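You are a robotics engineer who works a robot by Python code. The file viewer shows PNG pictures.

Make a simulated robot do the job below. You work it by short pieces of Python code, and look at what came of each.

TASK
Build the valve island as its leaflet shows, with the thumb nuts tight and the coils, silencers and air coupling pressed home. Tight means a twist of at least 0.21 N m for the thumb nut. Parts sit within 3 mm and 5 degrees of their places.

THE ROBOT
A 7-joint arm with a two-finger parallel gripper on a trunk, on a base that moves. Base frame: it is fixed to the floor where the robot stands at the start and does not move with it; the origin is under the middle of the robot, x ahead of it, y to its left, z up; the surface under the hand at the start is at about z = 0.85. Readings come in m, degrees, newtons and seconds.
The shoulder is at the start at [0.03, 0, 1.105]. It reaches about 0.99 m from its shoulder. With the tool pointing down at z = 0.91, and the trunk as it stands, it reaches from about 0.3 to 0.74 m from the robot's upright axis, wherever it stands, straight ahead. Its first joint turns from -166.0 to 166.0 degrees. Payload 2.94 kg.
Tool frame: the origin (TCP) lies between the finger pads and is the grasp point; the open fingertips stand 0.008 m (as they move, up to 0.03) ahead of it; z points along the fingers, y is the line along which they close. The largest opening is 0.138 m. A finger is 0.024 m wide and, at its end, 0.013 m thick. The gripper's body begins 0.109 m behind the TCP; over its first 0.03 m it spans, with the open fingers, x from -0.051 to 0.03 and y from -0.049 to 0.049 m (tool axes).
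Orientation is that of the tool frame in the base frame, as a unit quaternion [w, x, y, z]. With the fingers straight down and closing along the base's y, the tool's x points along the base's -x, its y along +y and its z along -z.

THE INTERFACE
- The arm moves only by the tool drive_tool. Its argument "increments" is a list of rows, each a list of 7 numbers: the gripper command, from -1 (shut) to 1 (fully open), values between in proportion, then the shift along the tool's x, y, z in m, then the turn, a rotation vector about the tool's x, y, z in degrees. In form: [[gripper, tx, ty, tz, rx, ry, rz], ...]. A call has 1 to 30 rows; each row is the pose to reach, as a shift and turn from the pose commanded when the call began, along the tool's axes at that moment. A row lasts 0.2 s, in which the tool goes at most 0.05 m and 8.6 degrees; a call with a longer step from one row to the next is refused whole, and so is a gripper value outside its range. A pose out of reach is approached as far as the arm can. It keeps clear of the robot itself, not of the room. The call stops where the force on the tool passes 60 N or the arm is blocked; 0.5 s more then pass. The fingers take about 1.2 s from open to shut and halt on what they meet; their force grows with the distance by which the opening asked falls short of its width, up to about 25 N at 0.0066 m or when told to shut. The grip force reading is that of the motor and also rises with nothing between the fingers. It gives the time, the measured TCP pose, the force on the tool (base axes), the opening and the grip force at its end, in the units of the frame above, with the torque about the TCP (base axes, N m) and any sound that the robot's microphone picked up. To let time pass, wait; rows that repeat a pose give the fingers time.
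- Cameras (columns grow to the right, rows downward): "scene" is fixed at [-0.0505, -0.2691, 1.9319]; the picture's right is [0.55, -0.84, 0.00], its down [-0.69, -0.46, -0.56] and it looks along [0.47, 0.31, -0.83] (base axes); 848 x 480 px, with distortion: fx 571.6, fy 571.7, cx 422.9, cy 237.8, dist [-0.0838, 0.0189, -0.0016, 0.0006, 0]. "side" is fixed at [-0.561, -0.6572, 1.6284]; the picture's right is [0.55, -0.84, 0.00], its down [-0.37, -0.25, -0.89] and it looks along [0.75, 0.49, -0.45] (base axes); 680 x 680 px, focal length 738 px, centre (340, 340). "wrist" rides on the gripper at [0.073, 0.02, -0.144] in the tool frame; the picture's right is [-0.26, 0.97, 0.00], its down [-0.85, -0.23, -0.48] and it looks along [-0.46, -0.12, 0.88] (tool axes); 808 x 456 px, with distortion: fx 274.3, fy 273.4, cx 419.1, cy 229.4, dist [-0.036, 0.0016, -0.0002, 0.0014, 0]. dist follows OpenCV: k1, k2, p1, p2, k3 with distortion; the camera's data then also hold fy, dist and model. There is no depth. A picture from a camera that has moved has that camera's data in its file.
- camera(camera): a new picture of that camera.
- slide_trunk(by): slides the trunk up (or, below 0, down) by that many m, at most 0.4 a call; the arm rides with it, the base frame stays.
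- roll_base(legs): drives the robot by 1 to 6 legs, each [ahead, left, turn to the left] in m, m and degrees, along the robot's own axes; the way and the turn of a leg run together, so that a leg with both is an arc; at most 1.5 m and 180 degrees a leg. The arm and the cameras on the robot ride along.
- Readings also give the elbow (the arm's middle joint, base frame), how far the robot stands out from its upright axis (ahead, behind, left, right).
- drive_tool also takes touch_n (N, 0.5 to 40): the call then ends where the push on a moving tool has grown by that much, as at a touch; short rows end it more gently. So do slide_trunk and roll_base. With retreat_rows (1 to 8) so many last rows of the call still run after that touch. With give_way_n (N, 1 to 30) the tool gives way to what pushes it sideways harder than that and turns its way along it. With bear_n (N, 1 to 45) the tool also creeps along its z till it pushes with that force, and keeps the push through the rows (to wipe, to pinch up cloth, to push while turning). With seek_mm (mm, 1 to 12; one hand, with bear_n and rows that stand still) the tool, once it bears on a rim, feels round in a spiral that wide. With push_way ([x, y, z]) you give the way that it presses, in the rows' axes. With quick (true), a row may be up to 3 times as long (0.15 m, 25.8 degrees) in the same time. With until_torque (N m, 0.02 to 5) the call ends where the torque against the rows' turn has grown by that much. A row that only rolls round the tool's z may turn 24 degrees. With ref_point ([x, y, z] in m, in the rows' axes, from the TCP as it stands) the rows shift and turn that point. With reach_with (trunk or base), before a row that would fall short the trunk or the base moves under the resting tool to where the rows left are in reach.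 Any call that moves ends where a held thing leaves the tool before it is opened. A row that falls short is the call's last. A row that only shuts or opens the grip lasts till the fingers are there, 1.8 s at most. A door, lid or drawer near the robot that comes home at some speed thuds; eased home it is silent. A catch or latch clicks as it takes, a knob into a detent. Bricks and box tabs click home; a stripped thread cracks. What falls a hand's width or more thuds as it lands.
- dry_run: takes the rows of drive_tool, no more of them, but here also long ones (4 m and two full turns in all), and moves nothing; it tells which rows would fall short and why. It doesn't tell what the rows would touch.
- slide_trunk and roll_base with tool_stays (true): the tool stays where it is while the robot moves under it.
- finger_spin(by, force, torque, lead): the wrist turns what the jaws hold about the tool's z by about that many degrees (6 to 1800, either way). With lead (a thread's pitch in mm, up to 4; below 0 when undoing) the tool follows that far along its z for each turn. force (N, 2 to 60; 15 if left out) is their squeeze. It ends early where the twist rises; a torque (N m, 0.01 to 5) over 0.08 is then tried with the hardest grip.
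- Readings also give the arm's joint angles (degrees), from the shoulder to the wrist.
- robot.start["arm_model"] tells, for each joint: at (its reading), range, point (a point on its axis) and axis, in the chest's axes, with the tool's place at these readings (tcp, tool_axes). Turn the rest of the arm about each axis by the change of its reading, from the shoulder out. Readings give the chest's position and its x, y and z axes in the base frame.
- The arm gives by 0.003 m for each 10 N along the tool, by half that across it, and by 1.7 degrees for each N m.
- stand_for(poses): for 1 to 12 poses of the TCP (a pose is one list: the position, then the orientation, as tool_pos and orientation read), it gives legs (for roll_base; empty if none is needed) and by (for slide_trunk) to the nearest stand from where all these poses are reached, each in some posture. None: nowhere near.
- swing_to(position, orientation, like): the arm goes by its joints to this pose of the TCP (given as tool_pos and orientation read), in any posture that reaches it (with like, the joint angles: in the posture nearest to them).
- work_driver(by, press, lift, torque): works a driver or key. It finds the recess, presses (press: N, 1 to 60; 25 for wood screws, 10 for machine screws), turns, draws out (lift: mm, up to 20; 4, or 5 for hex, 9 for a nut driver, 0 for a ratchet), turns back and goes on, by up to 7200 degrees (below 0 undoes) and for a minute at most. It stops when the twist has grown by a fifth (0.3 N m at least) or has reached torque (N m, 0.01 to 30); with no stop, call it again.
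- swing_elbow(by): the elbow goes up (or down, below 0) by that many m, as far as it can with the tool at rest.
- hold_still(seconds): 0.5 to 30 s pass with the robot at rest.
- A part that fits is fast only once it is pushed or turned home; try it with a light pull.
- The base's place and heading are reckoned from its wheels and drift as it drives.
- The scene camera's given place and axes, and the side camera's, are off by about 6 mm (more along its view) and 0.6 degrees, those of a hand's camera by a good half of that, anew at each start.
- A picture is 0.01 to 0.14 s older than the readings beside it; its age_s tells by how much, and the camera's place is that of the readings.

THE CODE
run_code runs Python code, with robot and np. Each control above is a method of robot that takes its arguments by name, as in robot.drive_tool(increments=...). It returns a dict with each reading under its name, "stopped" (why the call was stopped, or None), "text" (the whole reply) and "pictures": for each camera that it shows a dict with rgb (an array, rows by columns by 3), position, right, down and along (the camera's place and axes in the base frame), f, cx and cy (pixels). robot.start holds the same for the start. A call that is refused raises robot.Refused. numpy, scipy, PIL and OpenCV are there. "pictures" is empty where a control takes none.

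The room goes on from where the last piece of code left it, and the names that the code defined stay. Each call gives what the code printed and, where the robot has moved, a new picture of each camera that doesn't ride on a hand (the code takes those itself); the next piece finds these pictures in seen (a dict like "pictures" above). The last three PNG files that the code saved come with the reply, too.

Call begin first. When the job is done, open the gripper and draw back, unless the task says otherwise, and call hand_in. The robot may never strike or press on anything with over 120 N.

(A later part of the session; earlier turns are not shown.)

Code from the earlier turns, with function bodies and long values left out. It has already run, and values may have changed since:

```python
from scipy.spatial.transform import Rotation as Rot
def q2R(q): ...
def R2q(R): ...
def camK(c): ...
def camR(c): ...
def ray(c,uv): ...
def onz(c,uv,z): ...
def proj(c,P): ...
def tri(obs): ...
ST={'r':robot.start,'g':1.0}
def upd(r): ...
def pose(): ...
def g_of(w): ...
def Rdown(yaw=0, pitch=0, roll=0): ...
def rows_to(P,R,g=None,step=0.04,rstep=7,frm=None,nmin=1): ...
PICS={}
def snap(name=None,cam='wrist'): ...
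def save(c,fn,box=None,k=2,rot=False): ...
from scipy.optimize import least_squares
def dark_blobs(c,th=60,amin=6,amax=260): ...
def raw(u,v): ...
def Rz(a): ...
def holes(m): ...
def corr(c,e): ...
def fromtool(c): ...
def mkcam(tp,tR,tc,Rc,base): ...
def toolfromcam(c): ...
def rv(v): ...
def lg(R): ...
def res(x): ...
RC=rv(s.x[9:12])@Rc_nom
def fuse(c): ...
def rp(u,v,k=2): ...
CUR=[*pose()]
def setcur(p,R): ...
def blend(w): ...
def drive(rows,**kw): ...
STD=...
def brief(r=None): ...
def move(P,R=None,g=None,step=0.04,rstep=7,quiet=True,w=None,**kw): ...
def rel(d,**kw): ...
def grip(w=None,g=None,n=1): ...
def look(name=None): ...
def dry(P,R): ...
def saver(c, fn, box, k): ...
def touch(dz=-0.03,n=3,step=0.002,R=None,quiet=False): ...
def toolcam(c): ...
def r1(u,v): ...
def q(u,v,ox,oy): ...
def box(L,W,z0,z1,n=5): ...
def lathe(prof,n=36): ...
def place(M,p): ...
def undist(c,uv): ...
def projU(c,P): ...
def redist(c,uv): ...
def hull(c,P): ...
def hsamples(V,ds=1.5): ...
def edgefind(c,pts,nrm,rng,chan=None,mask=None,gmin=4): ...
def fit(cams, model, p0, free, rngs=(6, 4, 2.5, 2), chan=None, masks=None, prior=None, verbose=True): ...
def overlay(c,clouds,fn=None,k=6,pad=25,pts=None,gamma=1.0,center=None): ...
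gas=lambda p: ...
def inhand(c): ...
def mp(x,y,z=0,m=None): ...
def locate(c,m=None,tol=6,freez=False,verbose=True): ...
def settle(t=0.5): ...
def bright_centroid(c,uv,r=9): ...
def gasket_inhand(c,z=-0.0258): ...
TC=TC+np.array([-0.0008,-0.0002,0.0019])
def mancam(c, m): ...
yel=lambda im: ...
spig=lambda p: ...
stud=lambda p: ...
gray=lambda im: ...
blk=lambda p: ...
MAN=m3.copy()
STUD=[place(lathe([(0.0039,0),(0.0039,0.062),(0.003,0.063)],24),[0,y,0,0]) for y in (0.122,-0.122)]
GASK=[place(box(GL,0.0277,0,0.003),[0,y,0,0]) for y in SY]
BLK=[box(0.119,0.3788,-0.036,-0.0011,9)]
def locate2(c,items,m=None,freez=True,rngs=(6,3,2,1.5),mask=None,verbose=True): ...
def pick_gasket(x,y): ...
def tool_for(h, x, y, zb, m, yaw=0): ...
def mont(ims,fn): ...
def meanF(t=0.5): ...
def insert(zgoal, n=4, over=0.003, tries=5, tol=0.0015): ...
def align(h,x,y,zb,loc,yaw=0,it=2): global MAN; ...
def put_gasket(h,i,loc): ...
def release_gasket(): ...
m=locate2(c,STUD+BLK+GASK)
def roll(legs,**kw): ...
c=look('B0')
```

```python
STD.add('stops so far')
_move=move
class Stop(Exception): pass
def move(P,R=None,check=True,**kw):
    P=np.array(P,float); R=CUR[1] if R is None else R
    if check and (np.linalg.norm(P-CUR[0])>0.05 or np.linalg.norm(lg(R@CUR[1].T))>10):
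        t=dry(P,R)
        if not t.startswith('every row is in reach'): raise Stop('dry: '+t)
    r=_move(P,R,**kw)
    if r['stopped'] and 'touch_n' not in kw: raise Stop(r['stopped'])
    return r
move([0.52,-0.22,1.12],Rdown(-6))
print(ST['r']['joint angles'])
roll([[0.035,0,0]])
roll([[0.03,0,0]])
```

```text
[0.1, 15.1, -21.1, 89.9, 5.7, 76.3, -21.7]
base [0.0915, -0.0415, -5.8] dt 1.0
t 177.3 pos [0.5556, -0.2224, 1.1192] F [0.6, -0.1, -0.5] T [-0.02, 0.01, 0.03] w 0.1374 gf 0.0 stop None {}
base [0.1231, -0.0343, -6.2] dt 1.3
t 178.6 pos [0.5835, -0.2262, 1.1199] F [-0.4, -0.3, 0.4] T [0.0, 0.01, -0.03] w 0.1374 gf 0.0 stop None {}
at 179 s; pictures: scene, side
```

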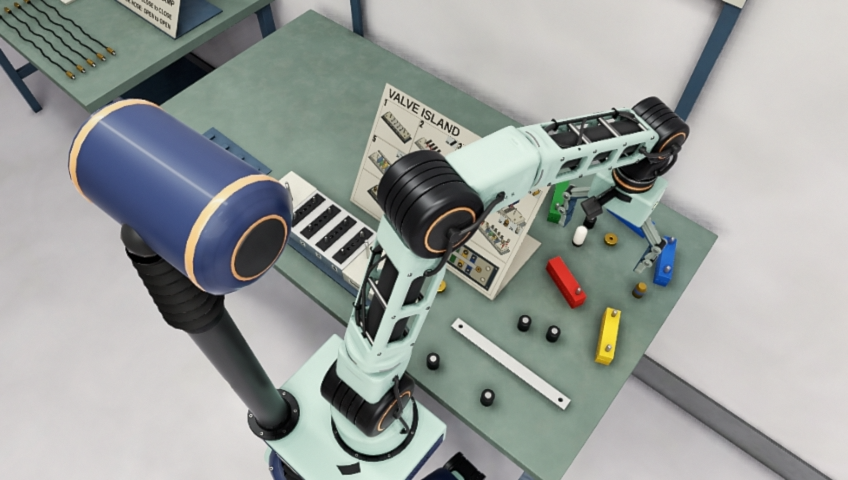

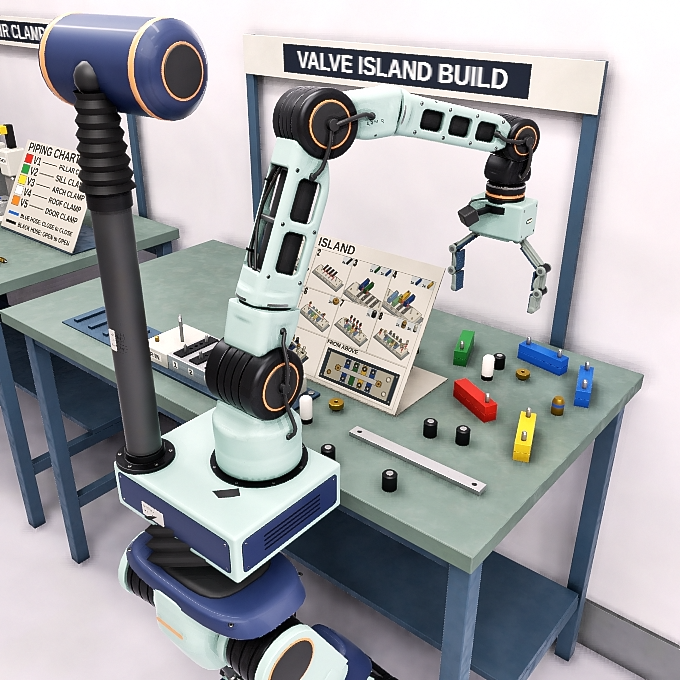

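```python
move([0.72,-0.27,1.02],Rdown(-6)); settle(); c=look('V0'); save(c,'w0.png',k=2,rot=True)
move([0.76,-0.22,1.02],Rdown(35)); settle(); c=look('V1'); save(c,'w1.png',k=2,rot=True)
print(ST['r']['joint angles'],ST['r']['elbow'])
```

```text
[6.2, 46.3, -8.6, 55.5, 6.2, 78.5, -54.2] [0.428, -0.1069, 1.3271]
at 183 s; pictures: scene, side, w0.png, w1.png
```

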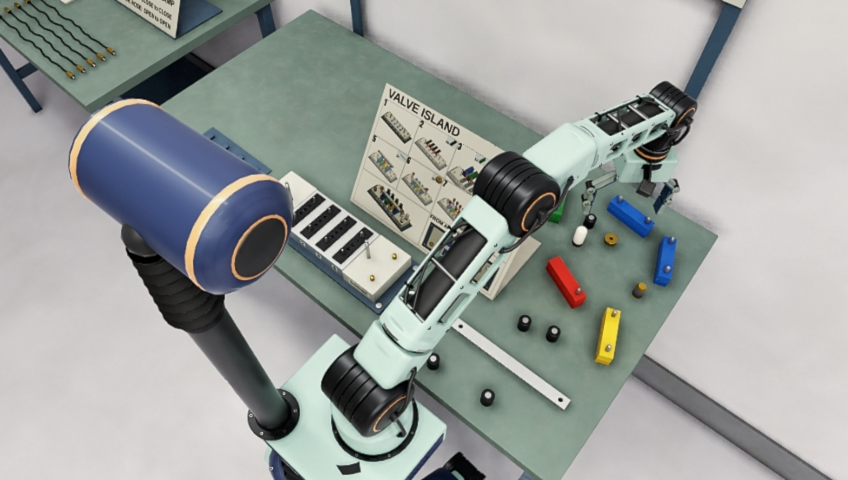

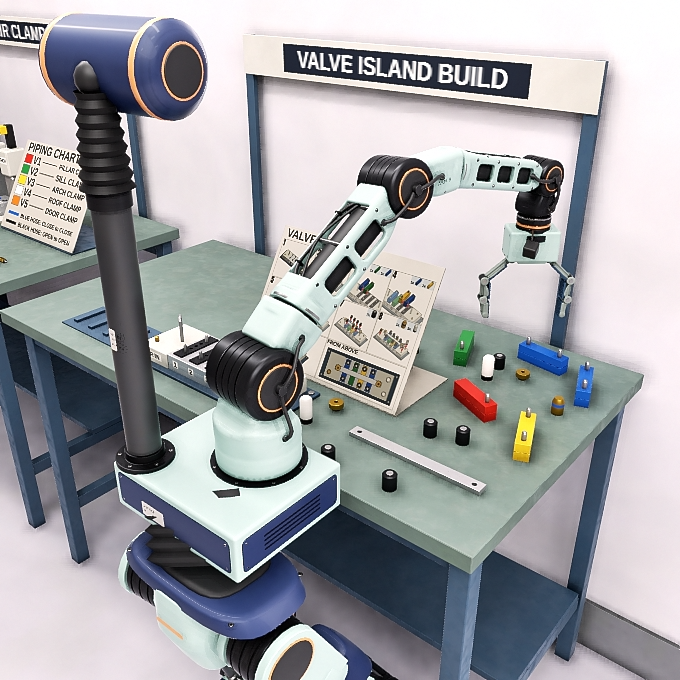

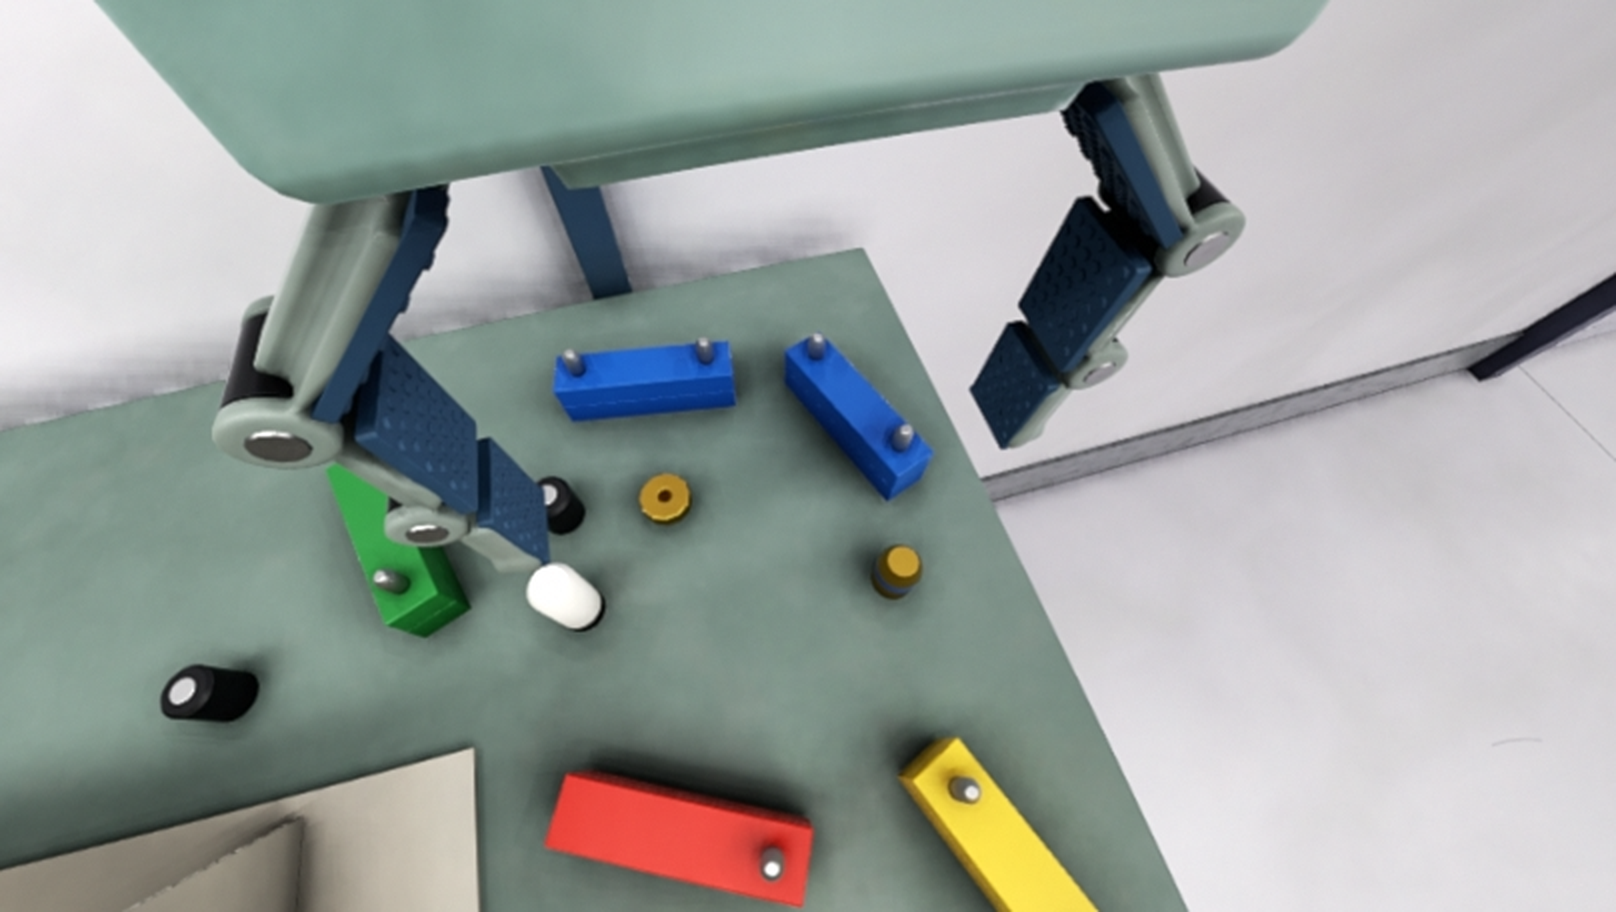

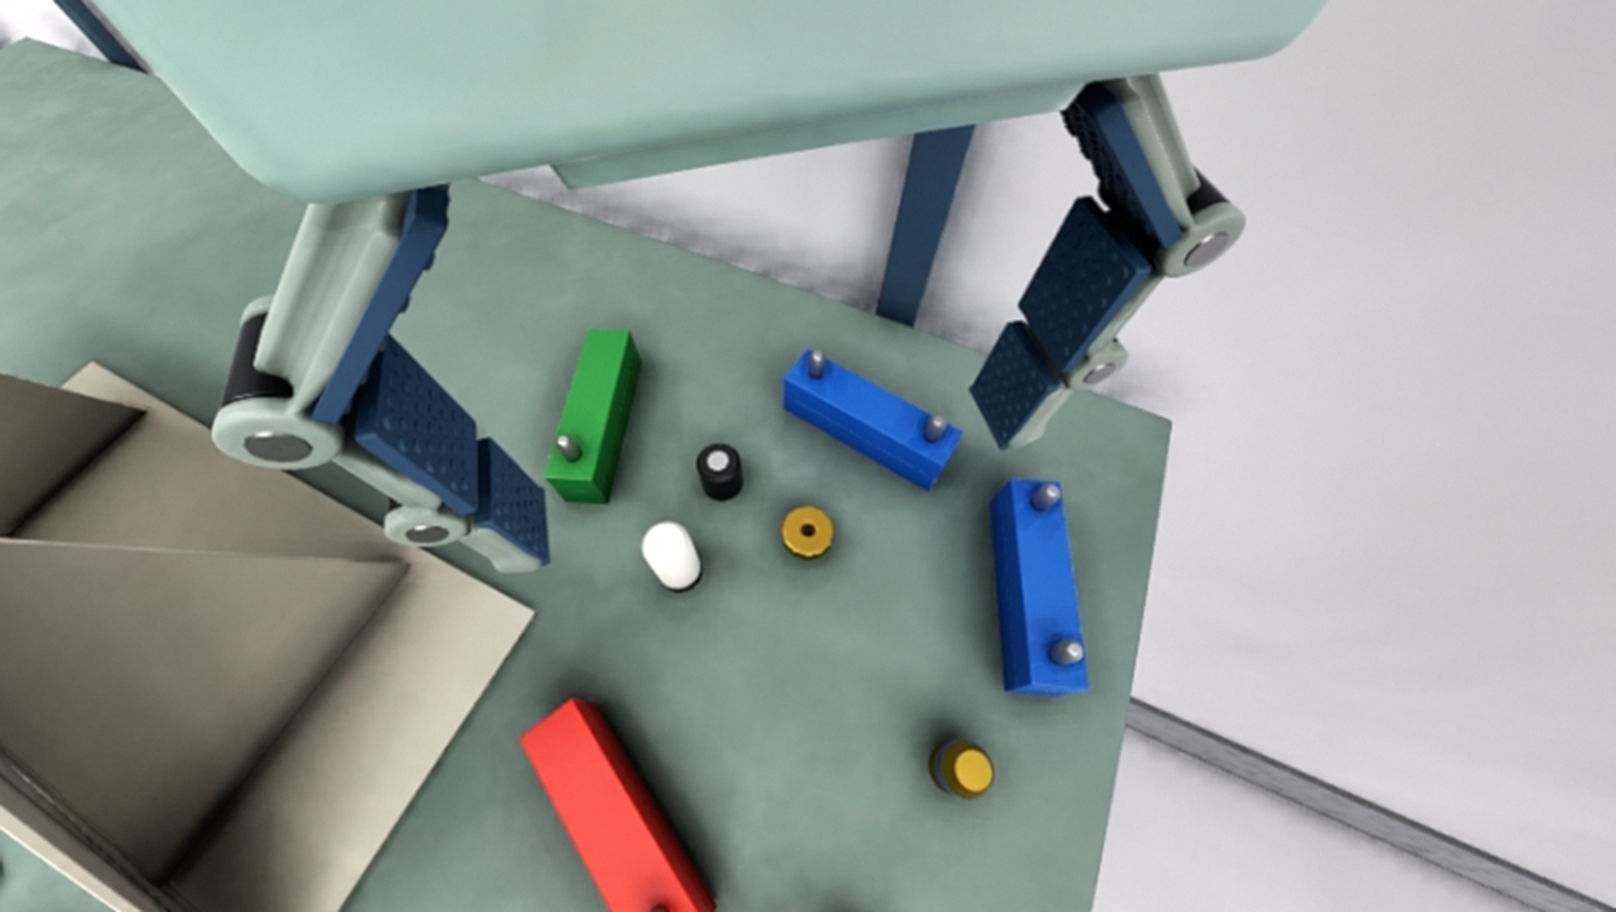

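```python
V0,V1=PICS['V0'],PICS['V1']
for n,a,b in [('b1L',(570,356),(816,356)),('b1R',(702,344),(939,421)),('b2far',(816,340),(1050,493)),('b2near',(904,432),(1074,650)),('gstem',(380,578),(563,442)),('nut',(665,496),(808,529)),('coupl top',(902,560),(973,773)),('coil',(548,495),(718,460)),('red corner',(546,846),(522,740)),('tablecorner',(863,249),(1171,422))]:
    print(n,tri([(V0,rp(*a)),(V1,rp(*b))]))
valve=lambda p:[place(box(p[4],p[5],0,p[6]),p)]
blue=lambda im:im[...,2]-(im[...,0]+im[...,1])/2
green=lambda im:im[...,1]-(im[...,0]+im[...,2])/2
a=tri([(V0,rp(570,356)),(V1,rp(816,356))])[0]; b=tri([(V0,rp(702,344)),(V1,rp(939,421))])[0]
pb1=fit([V0,V1],valve,[*((a+b)/2)[:2],0.851,np.degrees(np.arctan2(*(a-b)[1::-1])),0.104,0.028,0.036],[0,1,3,4,5,6],chan=blue)
a=tri([(V0,rp(816,340)),(V1,rp(1050,493))])[0]; b=tri([(V0,rp(904,432)),(V1,rp(1074,650))])[0]
pb2=fit([V0,V1],valve,[*((a+b)/2)[:2],0.851,np.degrees(np.arctan2(*(a-b)[1::-1])),0.104,0.028,0.036],[0,1,3,4,5,6],chan=blue)
a=onz(V1,rp(609,331),0.887); b=onz(V1,rp(568,481),0.887); print(a,b)
pgv=fit([V1],valve,[*((a+b)/2)[:2],0.851,np.degrees(np.arctan2(*(a-b)[1::-1])),*pb2[4:]],[0,1,3,4,5],chan=green)
mont([overlay(c,valve(pb1)+valve(pb2)+valve(pgv),k=3) for c in (V0,V1)],'w0.png')
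```

```text
b1L (array([ 0.8999, -0.1968,  0.8894]), [array([1.6, 0.1]), array([-1.3, -0.9])])
b1R (array([ 0.8878, -0.2795,  0.8775]), [array([ 0.6, -0.1]), array([-0.6, -0.2])])
b2far (array([ 0.8548, -0.346 ,  0.8891]), [array([ 0.8, -0.3]), array([-1.1, -0.3])])
b2near (array([ 0.7759, -0.3688,  0.8848]), [array([ 0.7, -0.3]), array([-1. , -0.4])])
gstem (array([ 0.7894, -0.0834,  0.8975]), [array([ 1., -0.]), array([-0.7, -0.5])])
nut (array([ 0.8038, -0.225 ,  0.8514]), [array([ 1.3, -0.2]), array([-1.2, -0.7])])
coupl top (array([ 0.7073, -0.3317,  0.8854]), [array([ 1. , -0.3]), array([-1.3, -0.6])])
coil (array([ 0.8195, -0.1624,  0.8714]), [array([ 1.7, -0. ]), array([-1.3, -0.9])])
red corner (array([ 0.6497, -0.1324,  0.8739]), [array([ 0.7, -0.2]), array([-0.6, -0.3])])
tablecorner (array([ 0.9893, -0.4539,  0.8175]), [array([ 0.8, -0.4]), array([-1.2, -0.2])])
fit [ 0.8855 -0.2395  0.851  89.4637  0.111   0.0201  0.0355] n 197 med 0.65 inl 0.53
fit [ 0.8089 -0.3498  0.851  13.7473  0.1087  0.0269  0.0361] n 340 med 0.27 inl 0.55
[ 0.8768 -0.0614  0.887 ] [ 0.7726 -0.0914  0.887 ]
fit [ 0.8264 -0.0747  0.851  15.6842  0.1078  0.0264  0.0361] n 151 med 0.1 inl 0.95
at 183 s; pictures: w0.png
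```

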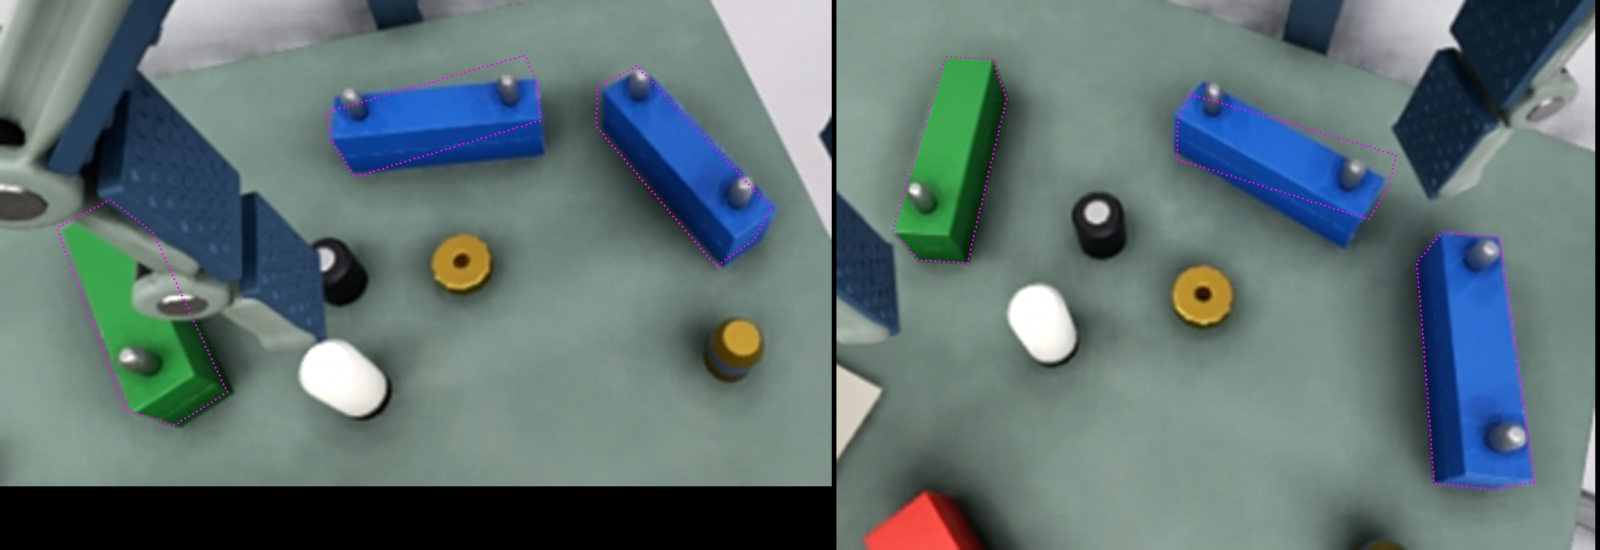

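```python
for c in (V0,V1): print((c['fused'][0]-c['tool'][0])*1000, lg(c['fused'][1]@c['tool'][1].T))
def F(c): return mkcam(*c['fused'],TC,RC,c)
for n,a,b in [('b1L',(570,356),(816,356)),('b2near',(904,432),(1074,650)),('nut',(665,496),(808,529)),('tablecorner',(863,249),(1171,422))]:
    print(n,tri([(F(V0),rp(*a)),(F(V1),rp(*b))]))
for c in (V0,V1):
    p1=fit([F(c)],valve,[0.882,-0.240,0.851,78,0.107,0.027,0.036],[0,1,3,4,5,6],chan=blue)
    p2=fit([F(c)],valve,pb2,[0,1,3,4,5,6],chan=blue)
```

```text
[ 1.6654  1.0352 -0.0543] [ 0.0039 -0.1828 -0.007 ]
[0.0854 0.5344 0.459 ] [-0.0786 -0.0756 -0.1612]
b1L (array([ 0.8948, -0.1976,  0.8974]), [array([1.2, 0. ]), array([-0.9, -0.6])])
b2near (array([ 0.7714, -0.3616,  0.8995]), [array([ 0.3, -0.1]), array([-0.4, -0.1])])
nut (array([ 0.7998, -0.2251,  0.8638]), [array([ 0.9, -0.1]), array([-0.8, -0.4])])
tablecorner (array([ 0.9699, -0.4401,  0.8403]), [array([ 0.4, -0.2]), array([-0.6, -0.1])])
fit [ 0.8804 -0.2385  0.851  75.1076  0.1094  0.0268  0.0358] n 154 med 0.05 inl 0.99
fit [ 0.8091 -0.3517  0.851  13.6431  0.1087  0.0268  0.0363] n 151 med 0.06 inl 0.97
fit [ 0.8805 -0.2368  0.851  75.0762  0.1094  0.027   0.0359] n 156 med 0.04 inl 1.0
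fit [ 0.8092 -0.3497  0.851  13.5697  0.1091  0.027   0.0361] n 194 med 0.07 inl 0.96
at 183 s; pictures: none, as the robot has not moved
```

```python
LASTLOOK={'p':None}
def look(name=None,w=0.6):
    c0=snap(); fp,fR=fuse(c0)['tool']
    key=tuple(np.round(fp,3))
    if LASTLOOK['p'] is None or np.linalg.norm(LASTLOOK['p']-CUR[0])>0.012:
        setcur(CUR[0]+w*(fp-CUR[0]), rv(w*lg(fR@CUR[1].T))@CUR[1])
    LASTLOOK['p']=CUR[0].copy()
    c=mkcam(CUR[0].copy(),CUR[1].copy(),TC,RC,c0); c['fused']=(fp,fR)
    if name: PICS[name]=c
    return c
def inhand(c,pitch=0): return mkcam(np.zeros(3),Rdown(0,pitch),TC,RC,c)
def tool_for(h,x,y,zb,m,yaw=0):
    a=m[3]+yaw-h[3]; return mp(x,y,zb,m)-Rz(a)@np.array(h[:3]),Rdown(a,HP['pitch'])
HP={'pitch':0}
VL,VW,VH=0.1093,0.0272,0.036
def valve2(p):
    M=box(p[4],p[5],0,p[6])
    if len(p)>7: M=(M-[0,0,p[6]-0.008])@Rot.from_euler('yx',[p[7]*100,p[8]*100],degrees=True).as_matrix().T+[0,0,p[6]-0.008]
    return [place(M,p)]
def tipoff(R,d=0.030): return R[:,2]*d
th=10; R=Rdown(13.6,th)
tip=np.array([0.809,-0.3505,0.871]); P=tip-tipoff(R)
print(P,dry(P,R))
grip(0.06)
move([0.76,-0.33,1.0],R); move(P+[-0.005,0,0.055],R); settle()
c=look('V2'); p=fit([c],valve,[0.809,-0.3505,0.851,13.6,VL,VW,VH],[0,1,3],chan=blue); p_=fit([c],valve,p,[0,1,3,4,5,6],chan=blue,rngs=(2,2))
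overlay(c,valve(p),'w0.png',k=4,pad=60); print(ST['r']['joint angles'])
```

```text
[ 0.8039 -0.3517  0.9005] every row is in reach
fit [ 0.8079 -0.3505  0.851  13.6115  0.1093  0.0272  0.036 ] n 223 med 0.13 inl 0.94
fit [ 0.807  -0.3507  0.851  13.67    0.1073  0.0268  0.037 ] n 221 med 0.04 inl 1.0
[19.0, 60.6, -8.8, 40.0, 15.0, 72.4, -45.9]
at 186 s; pictures: scene, side, w0.png
```

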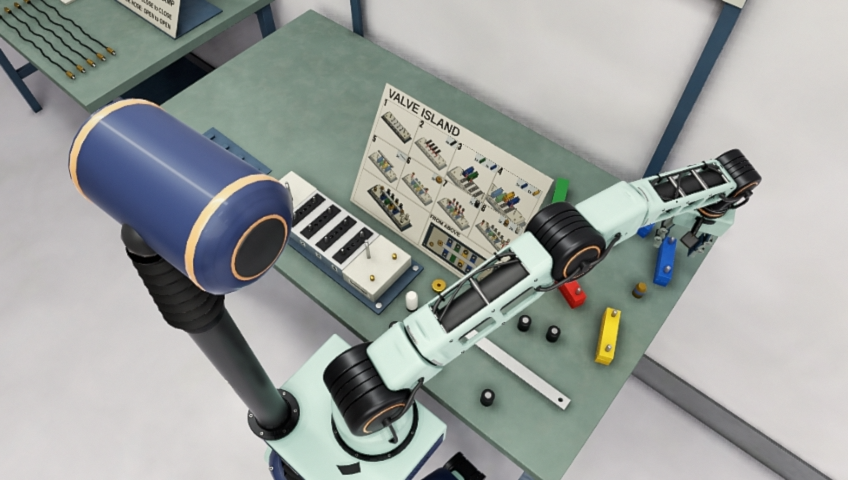

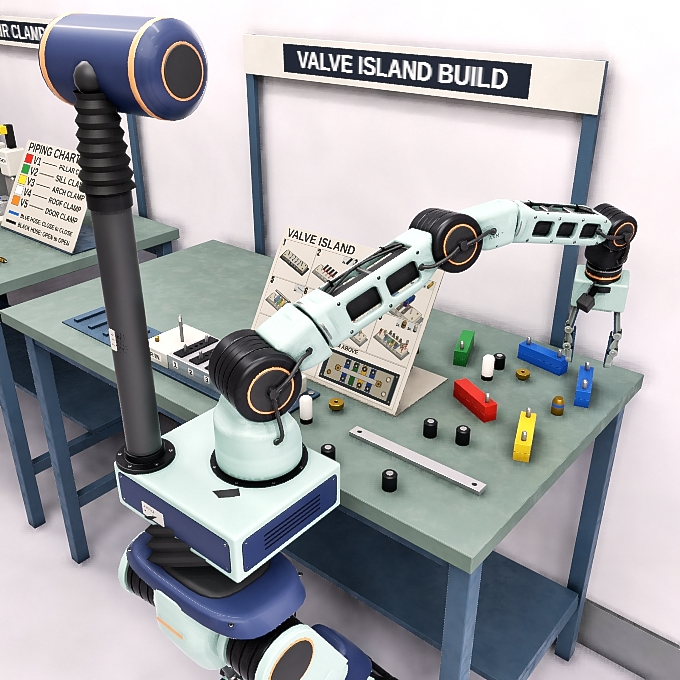

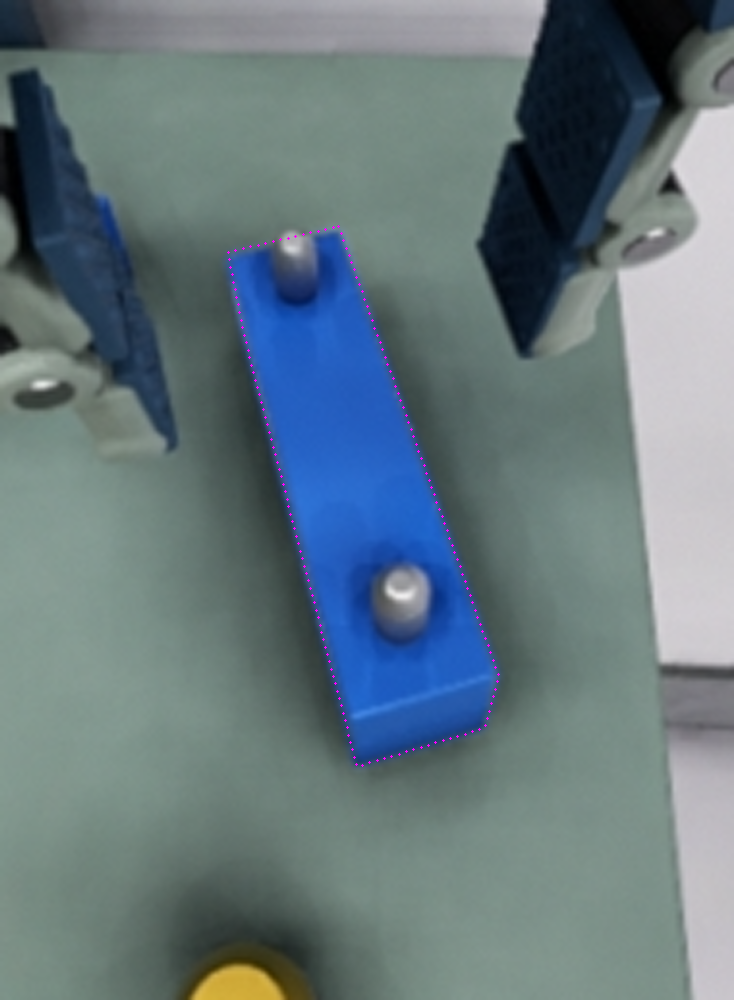

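```python
def grab_valve(p,th,depth=0.017,yaw_add=0):
    R=Rdown(p[3]+yaw_add,th); tip=np.array([p[0],p[1],0.851+VH-depth]); P=tip-tipoff(R,0.030)
    # centre the pad's contact patch on the valve's middle
    grip(0.046); move([P[0],P[1],P[2]+0.024],R,step=0.015)
    r=touch(P[2]-CUR[0][2],3,0.002,quiet=True)
    if r['stopped']: brief(r); raise Stop('touched early')
    r=grip(g=-1); brief(r); HP['pitch']=th
    h0=[*(Rz(-(p[3]+yaw_add))@(np.array(p[:3])-CUR[0])),0]
    return h0
h0=grab_valve(p,th); print(h0)
c1=look('V3')
rel([0,0,0.01],step=0.004); F_=meanF(); print(F_)
rel([-0.02,0.01,0.08]); settle()
c2=look('V4')
for c in (c1,c2):
    h=fit([inhand(c,th)],valve,[*h0,VL,VW,VH],[0,1,3],chan=blue)
    hh=fit([inhand(c,th)],valve,h,[0,1,3,4,5,6],chan=blue,rngs=(2,2))
mont([overlay(inhand(c,th),valve(h),k=4) for c in (c1,c2)],'w0.png')
```

```text
t 191.6 pos [0.8017, -0.3519, 0.9009] F [2.0, 0.4, -1.2] T [0.06, 0.0, -0.02] w 0.028 gf 24.2 stop None {'mean force': [0.0, -0.13, 0.07]}
[np.float64(0.005209445330007955), np.float64(-1.6868604559094512e-17), np.float64(-0.048544232590366214), 0]
[ 0.   -0.4  -2.52]
fit [ 0.0065 -0.     -0.0485 -0.6499  0.1093  0.0272  0.036 ] n 265 med 0.57 inl 0.65
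fit [ 0.0059  0.0001 -0.0485 -0.0978  0.1081  0.0265  0.0351] n 264 med 0.18 inl 0.92
fit [ 0.0065 -0.     -0.0485 -0.7696  0.1093  0.0272  0.036 ] n 264 med 0.65 inl 0.6
fit [ 0.0057  0.0001 -0.0485 -0.1593  0.1078  0.0264  0.0352] n 264 med 0.19 inl 0.89
at 195 s; pictures: scene, side, w0.png
```

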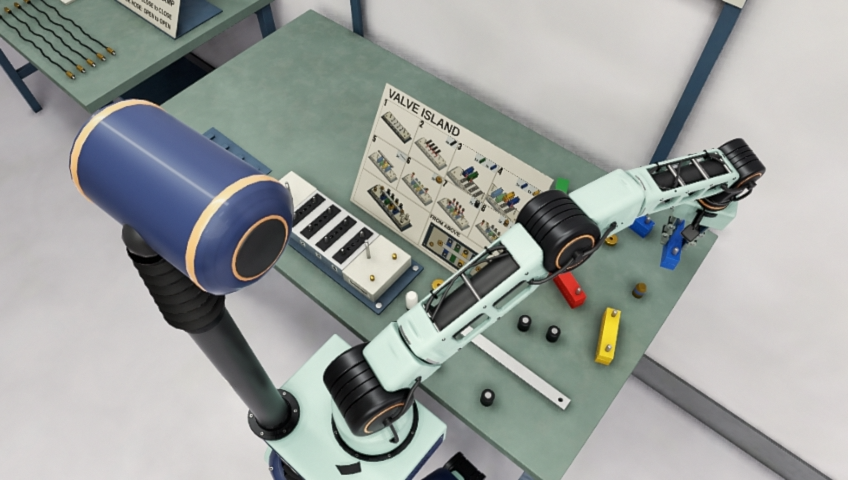

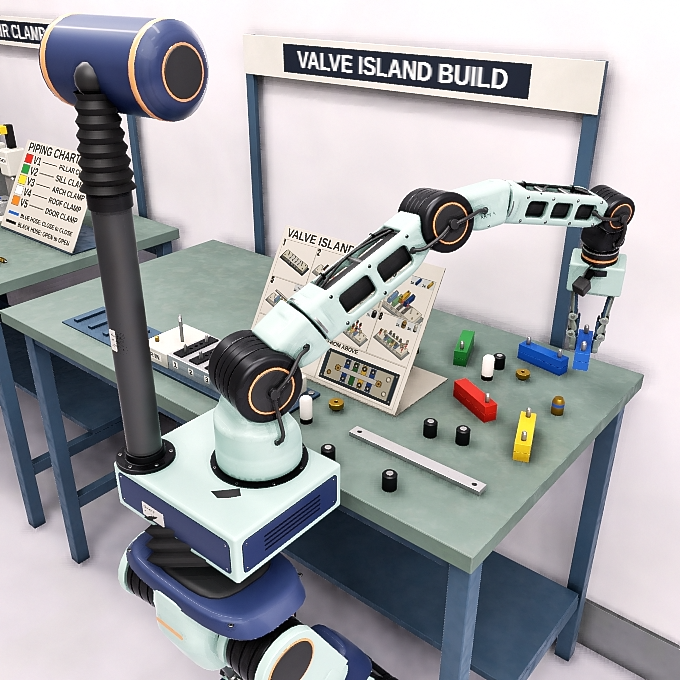

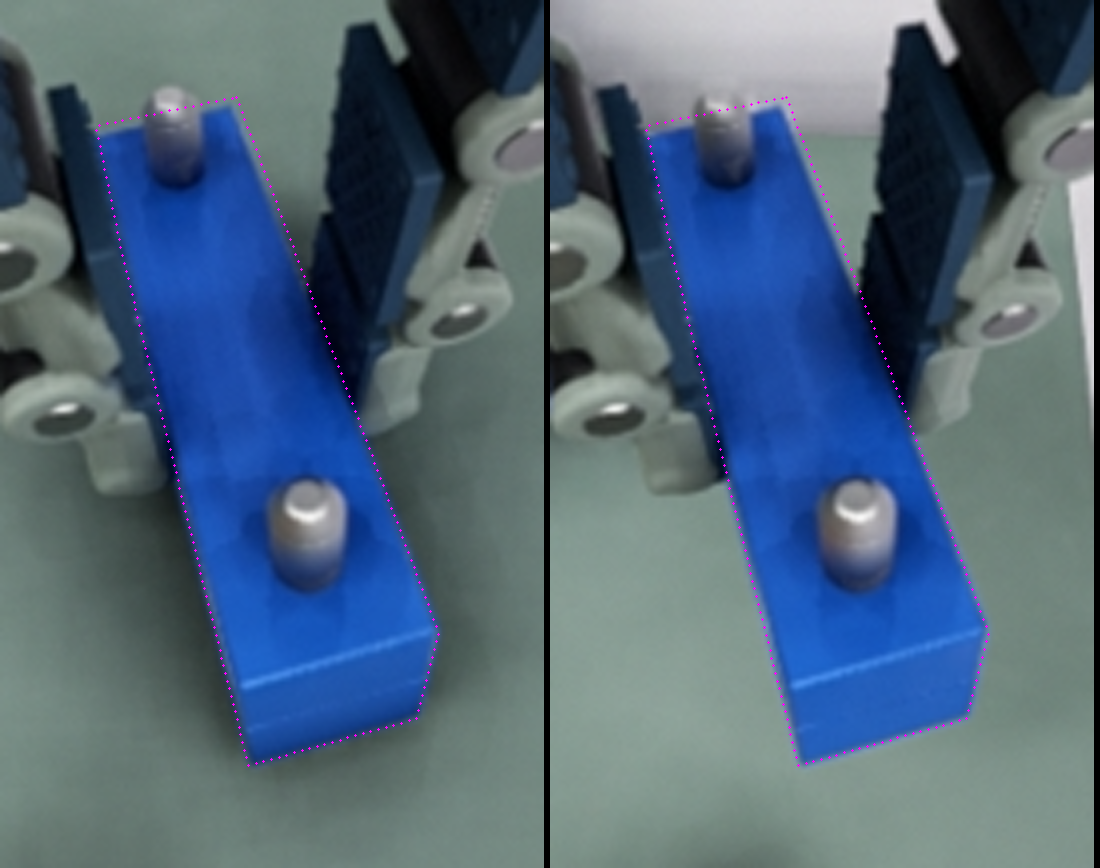

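```python
VL,VW,VH=0.108,0.0265,0.0354
h=fit([inhand(c2,th)],valve,[0.0058,0,-0.049,0,VL,VW,VH],[0,1,3],chan=blue)
MAN[:4]=[0.452,0.313,0.894,-6]
R=Rdown(-6,th)
move([0.70,-0.30,1.03],R); move([0.52,-0.22,1.035],R); move([0.475,-0.10,1.035],R); move([0.465,0.10,1.035],R); move([0.455,0.31,1.03],R); settle()
c=look('A'); m=locate2(c,STUD+GASK+BLK,freez=False,rngs=(12,8,4,2)); m=locate2(c,STUD+GASK+BLK,m)
overlay(c,[place(M,m) for M in STUD+GASK+BLK],'w0.png',k=3); print(ST['r']['joint angles'])
```

```text
fit [ 0.006   0.     -0.049  -0.1501  0.108   0.0265  0.0354] n 262 med 0.16 inl 0.88
Traceback (most recent call last):
  File "code43", line 6, in <module>
    move([0.70,-0.30,1.03],R); move([0.52,-0.22,1.035],R); move([0.475,-0.10,1.035],R); move([0.465,0.10,1.035],R); move([0.455,0.31,1.03],R); settle()
                                                                                                                    ~~~~^^^^^^^^^^^^^^^^^^^^^
  File "code37", line 9, in move
    if not t.startswith('every row is in reach'): raise Stop('dry: '+t)
                                                  ^^^^^^^^^^^^^^^^^^^^^
Stop: dry: would fall short: row 3 (row 3: joint 1 at its end (1 is at the shoulder); short by 0.069 m and 0.0 degrees; another posture of the arm reaches the last pose; with reach_with the robot looks for a place from which the rows are in reach)
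at 201 s; pictures: scene, side
```

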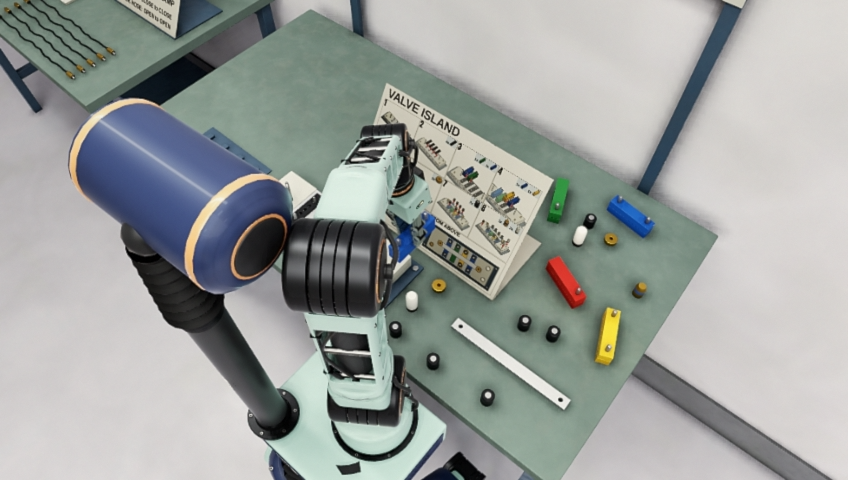

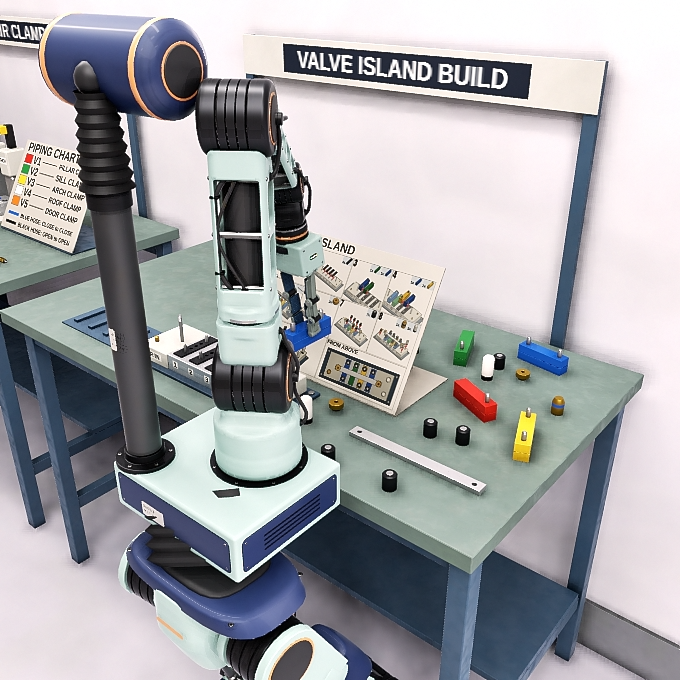

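```python
print(ST['r']['joint angles'],ST['r']['elbow'],CUR[0])
def dry(P,R,step=0.04,rs=7):
    rows=rows_to(P,R,None,step,rs,frm=tuple(CUR))
    if len(rows)>30: rows=rows_to(P,R,None,0.1,20,frm=tuple(CUR))
    return robot.dry_run(increments=rows[:30])['text']
print(dry([0.455,0.31,1.03],R)); print(dry([0.455,0.31,1.03],R,0.01))
```

```text
[-34.6, -6.7, 0.1, 129.7, -7.5, 49.1, 39.2] [0.146, -0.0472, 1.4648] [0.4646 0.0995 1.0353]
would fall short: row 5, 6 (row 5: joint 1 at its end (1 is at the shoulder); short by 0.034 m and 0.0 degrees; another posture of the arm reaches the last pose; with reach_with the robot looks for a place from which the rows are in reach)
would fall short: row 15, 16, 17, 18, 19, 20, 21, 22 (row 15: joint 1 at its end (1 is at the shoulder); short by 0.004 m and 0.0 degrees; another posture of the arm reaches the last pose; with reach_with the robot looks for a place from which the rows are in reach)
at 201 s; pictures: scene, side
```

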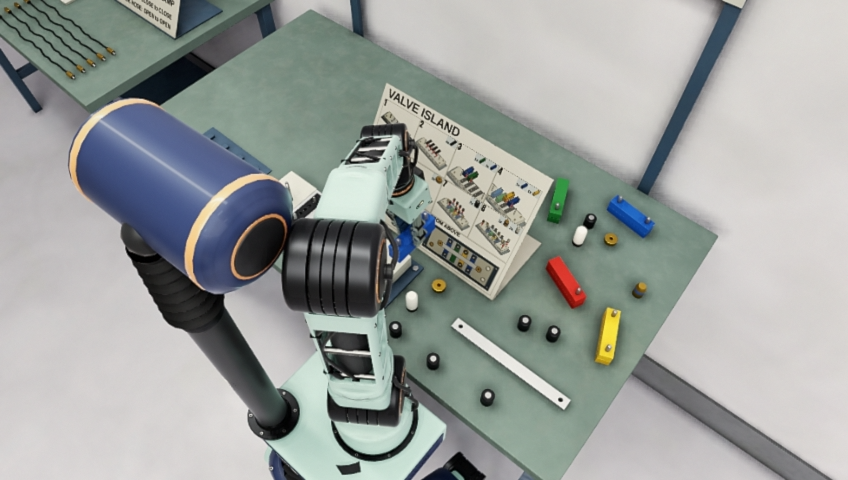

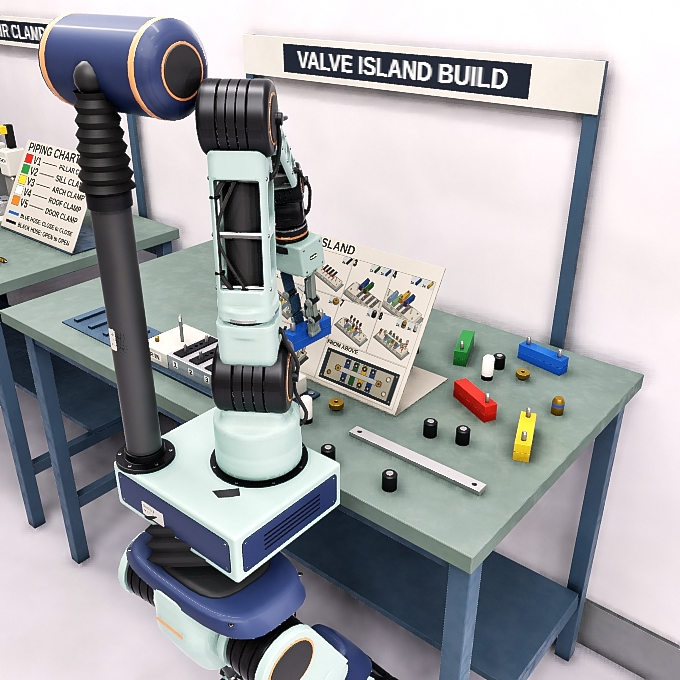

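```python
r=upd(robot.slide_trunk(by=0.10,tool_stays=True)); brief(r); setcur(*pose())
print(r['joint angles'],r['elbow'],r['trunk travel left (down, up)'])
print(dry([0.455,0.31,1.03],R))
```

```text
t 201.6 pos [0.4664, 0.0979, 1.0334] F [0.1, 0.2, -1.9] T [0.01, -0.03, -0.01] w 0.028 gf 24.7 stop None {'out of reach, approached as far as the arm can': 'row 1'}
[-37.5, -5.6, -2.8, 130.9, -8.1, 46.7, 39.9] [0.1489, -0.0461, 1.4767] [-0.339, 0.115]
would fall short: row 4, 5, 6 (row 4: joint 1 at its end (1 is at the shoulder); short by 0.006 m and 0.0 degrees; another posture of the arm reaches the last pose; with reach_with the robot looks for a place from which the rows are in reach)
at 202 s; pictures: scene, side
```

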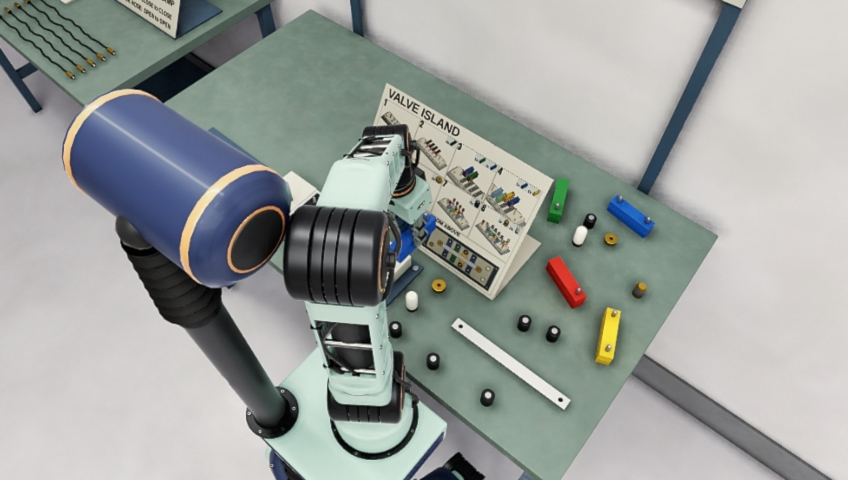

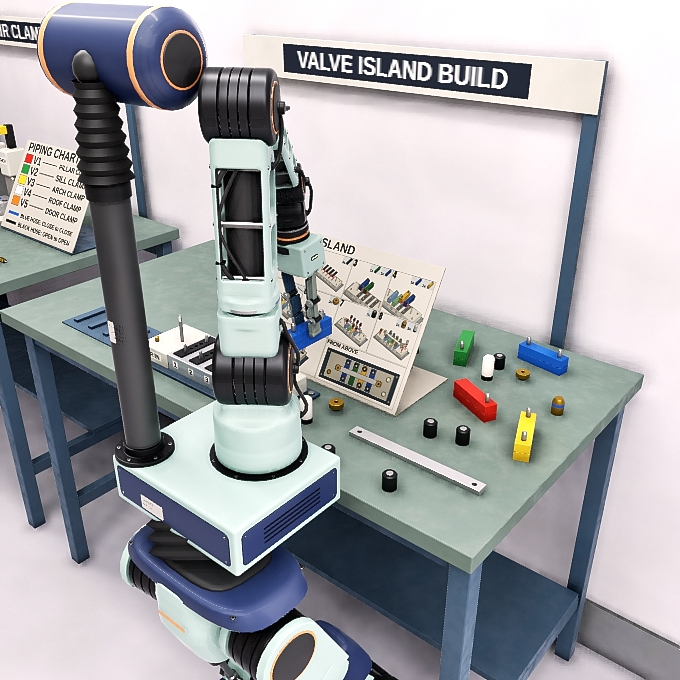

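```python
AM=robot.start['arm_model']
A_at=np.array(AM['at']);A_p=np.array(AM['point']);A_a=np.array(AM['axis']);A_a/=np.linalg.norm(A_a,axis=1)[:,None]
A_R=Rot.from_matrix(np.array(AM['tool_axes']).T).as_matrix(); A_t=np.array(AM['tcp'])
def FK(q,r=None,links=False):
    r=r or ST['r']; Rc=Rot.from_matrix(np.array(r['chest axes']).T).as_matrix(); pc=np.array(r['chest position'])
    Rr=np.eye(3); t=np.zeros(3); pts=[]
    for i in range(7):
        pts.append(Rr@A_p[i]+t)
        Ri=Rot.from_rotvec(A_a[i]*np.radians(q[i]-A_at[i])).as_matrix()
        t=t+Rr@(A_p[i]-Ri@A_p[i]); Rr=Rr@Ri
    P=pc+Rc@(Rr@A_t+t); R=Rc@Rr@A_R
    return (P,R,np.array(pts)@Rc.T+pc) if links else (P,R)
def IK(P,R,q0,wq=None):
    q0=np.array(q0,float); wq=np.ones(7) if wq is None else np.array(wq)
    def res(q):
        p,r=FK(q); return np.r_[(p-P)*1000,lg(r@R.T)*5,(q-q0)*0.01*wq]
    rg=np.array(AM['range']); s=least_squares(res,np.clip(q0,rg[:,0]+1,rg[:,1]-1),bounds=(rg[:,0],rg[:,1]))
    return s.x,np.linalg.norm(s.fun[:6])
q=np.array(ST['r']['joint angles']); print(FK(q)[0],pose()[0],lg(FK(q)[1]@pose()[1].T))
Pt=np.array([0.455,0.31,1.035]); qt,e=IK(Pt,R,q,[1,1,3,1,1,1,1]); print(qt,e)
for t in np.linspace(0,1,6):
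    p,r=FK(q+(qt-q)*t); print(p,lg(r@R.T))
```

```text
[0.4671 0.0986 1.0351] [0.4664 0.0979 1.0334] [-0.0015 -0.225   0.0407]
[-61.5966  14.3976  -1.3689 106.9748 -10.3208  54.0966  66.1295] 0.0017857546908698221
[0.4671 0.0986 1.0351] [0.0733 0.0056 0.062 ]
[0.475  0.1375 1.0384] [0.0341 0.1321 0.0679]
[0.4781 0.1788 1.04  ] [-0.0032  0.1901  0.0676]
[0.476  0.2218 1.04  ] [-0.0276  0.1837  0.0582]
[0.4684 0.2658 1.0383] [-0.0293  0.1183  0.0367]
[0.455 0.31  1.035] [0.0002 0.0001 0.0001]
at 202 s; pictures: none, as the robot has not moved
```

```python
def swing(P,R,wq=(1,1,3,1,1,1,1),q0=None,maxdev=0.04):
    P=np.array(P,float); q=np.array(ST['r']['joint angles']); qt,e=IK(P,R,q if q0 is None else q0,wq)
    if e>1: raise Stop('IK %s %s'%(qt,e))
    path=np.array([FK(q+(qt-q)*t)[0] for t in np.linspace(0,1,11)]); a=path[0]; d=P-a
    tt=np.clip((path-a)@d/max(d@d,1e-9),0,1); dev=np.linalg.norm(path-a-tt[:,None]*d,axis=1).max()
    if dev>maxdev: print(path,qt); raise Stop('path deviates %.3f'%dev)
    r=upd(robot.swing_to(position=[float(x) for x in P],orientation=R2q(R),like=[float(x) for x in qt]))
    if r['stopped']: brief(r); setcur(*pose()); raise Stop(r['stopped'])
    setcur(P,R); d,a=blend(0.4); print('swing',r['joint angles'],'planned',np.round(qt,1),np.round(d*1000,1))
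    return r
swing(Pt,R); brief()
r=upd(robot.slide_trunk(by=0.085,tool_stays=True)); brief(r); setcur(*pose()); print(r['joint angles'],r['trunk travel left (down, up)'])
move(Pt,R); settle()
c=look('A'); m=locate2(c,STUD+GASK+BLK,freez=False,rngs=(12,8,4,2)); m=locate2(c,STUD+GASK+BLK,m)
overlay(c,[place(M,m) for M in STUD+GASK+BLK],'w0.png',k=3); print(ST['r']['joint angles'])
```

```text
swing [-61.2, 14.6, -0.7, 107.3, -11.1, 53.5, 66.8] planned [-61.6  14.4  -1.4 107.  -10.3  54.1  66.1] [0.3 0.7 0. ]
t 203.5 pos [0.4553, 0.3107, 1.035] F [-0.1, -1.3, -2.6] T [0.0, 0.0, -0.03] w 0.028 gf 24.7 stop None {}
t 205.3 pos [0.4554, 0.3098, 1.0344] F [0.2, 0.0, -3.1] T [0.02, 0.02, -0.01] w 0.028 gf 25.1 stop None {}
[-61.2, 21.9, -1.1, 112.6, -12.6, 41.2, 69.5] [-0.424, 0.03]
fit [ 0.4478  0.3098  0.894  -5.8051] n 1546 med 0.34 inl 0.72
fit [ 0.4476  0.3097  0.8949 -5.7581] n 1546 med 0.23 inl 0.82
[-61.2, 21.8, -1.1, 112.6, -12.6, 41.3, 69.5]
at 206 s; pictures: scene, side, w0.png
```

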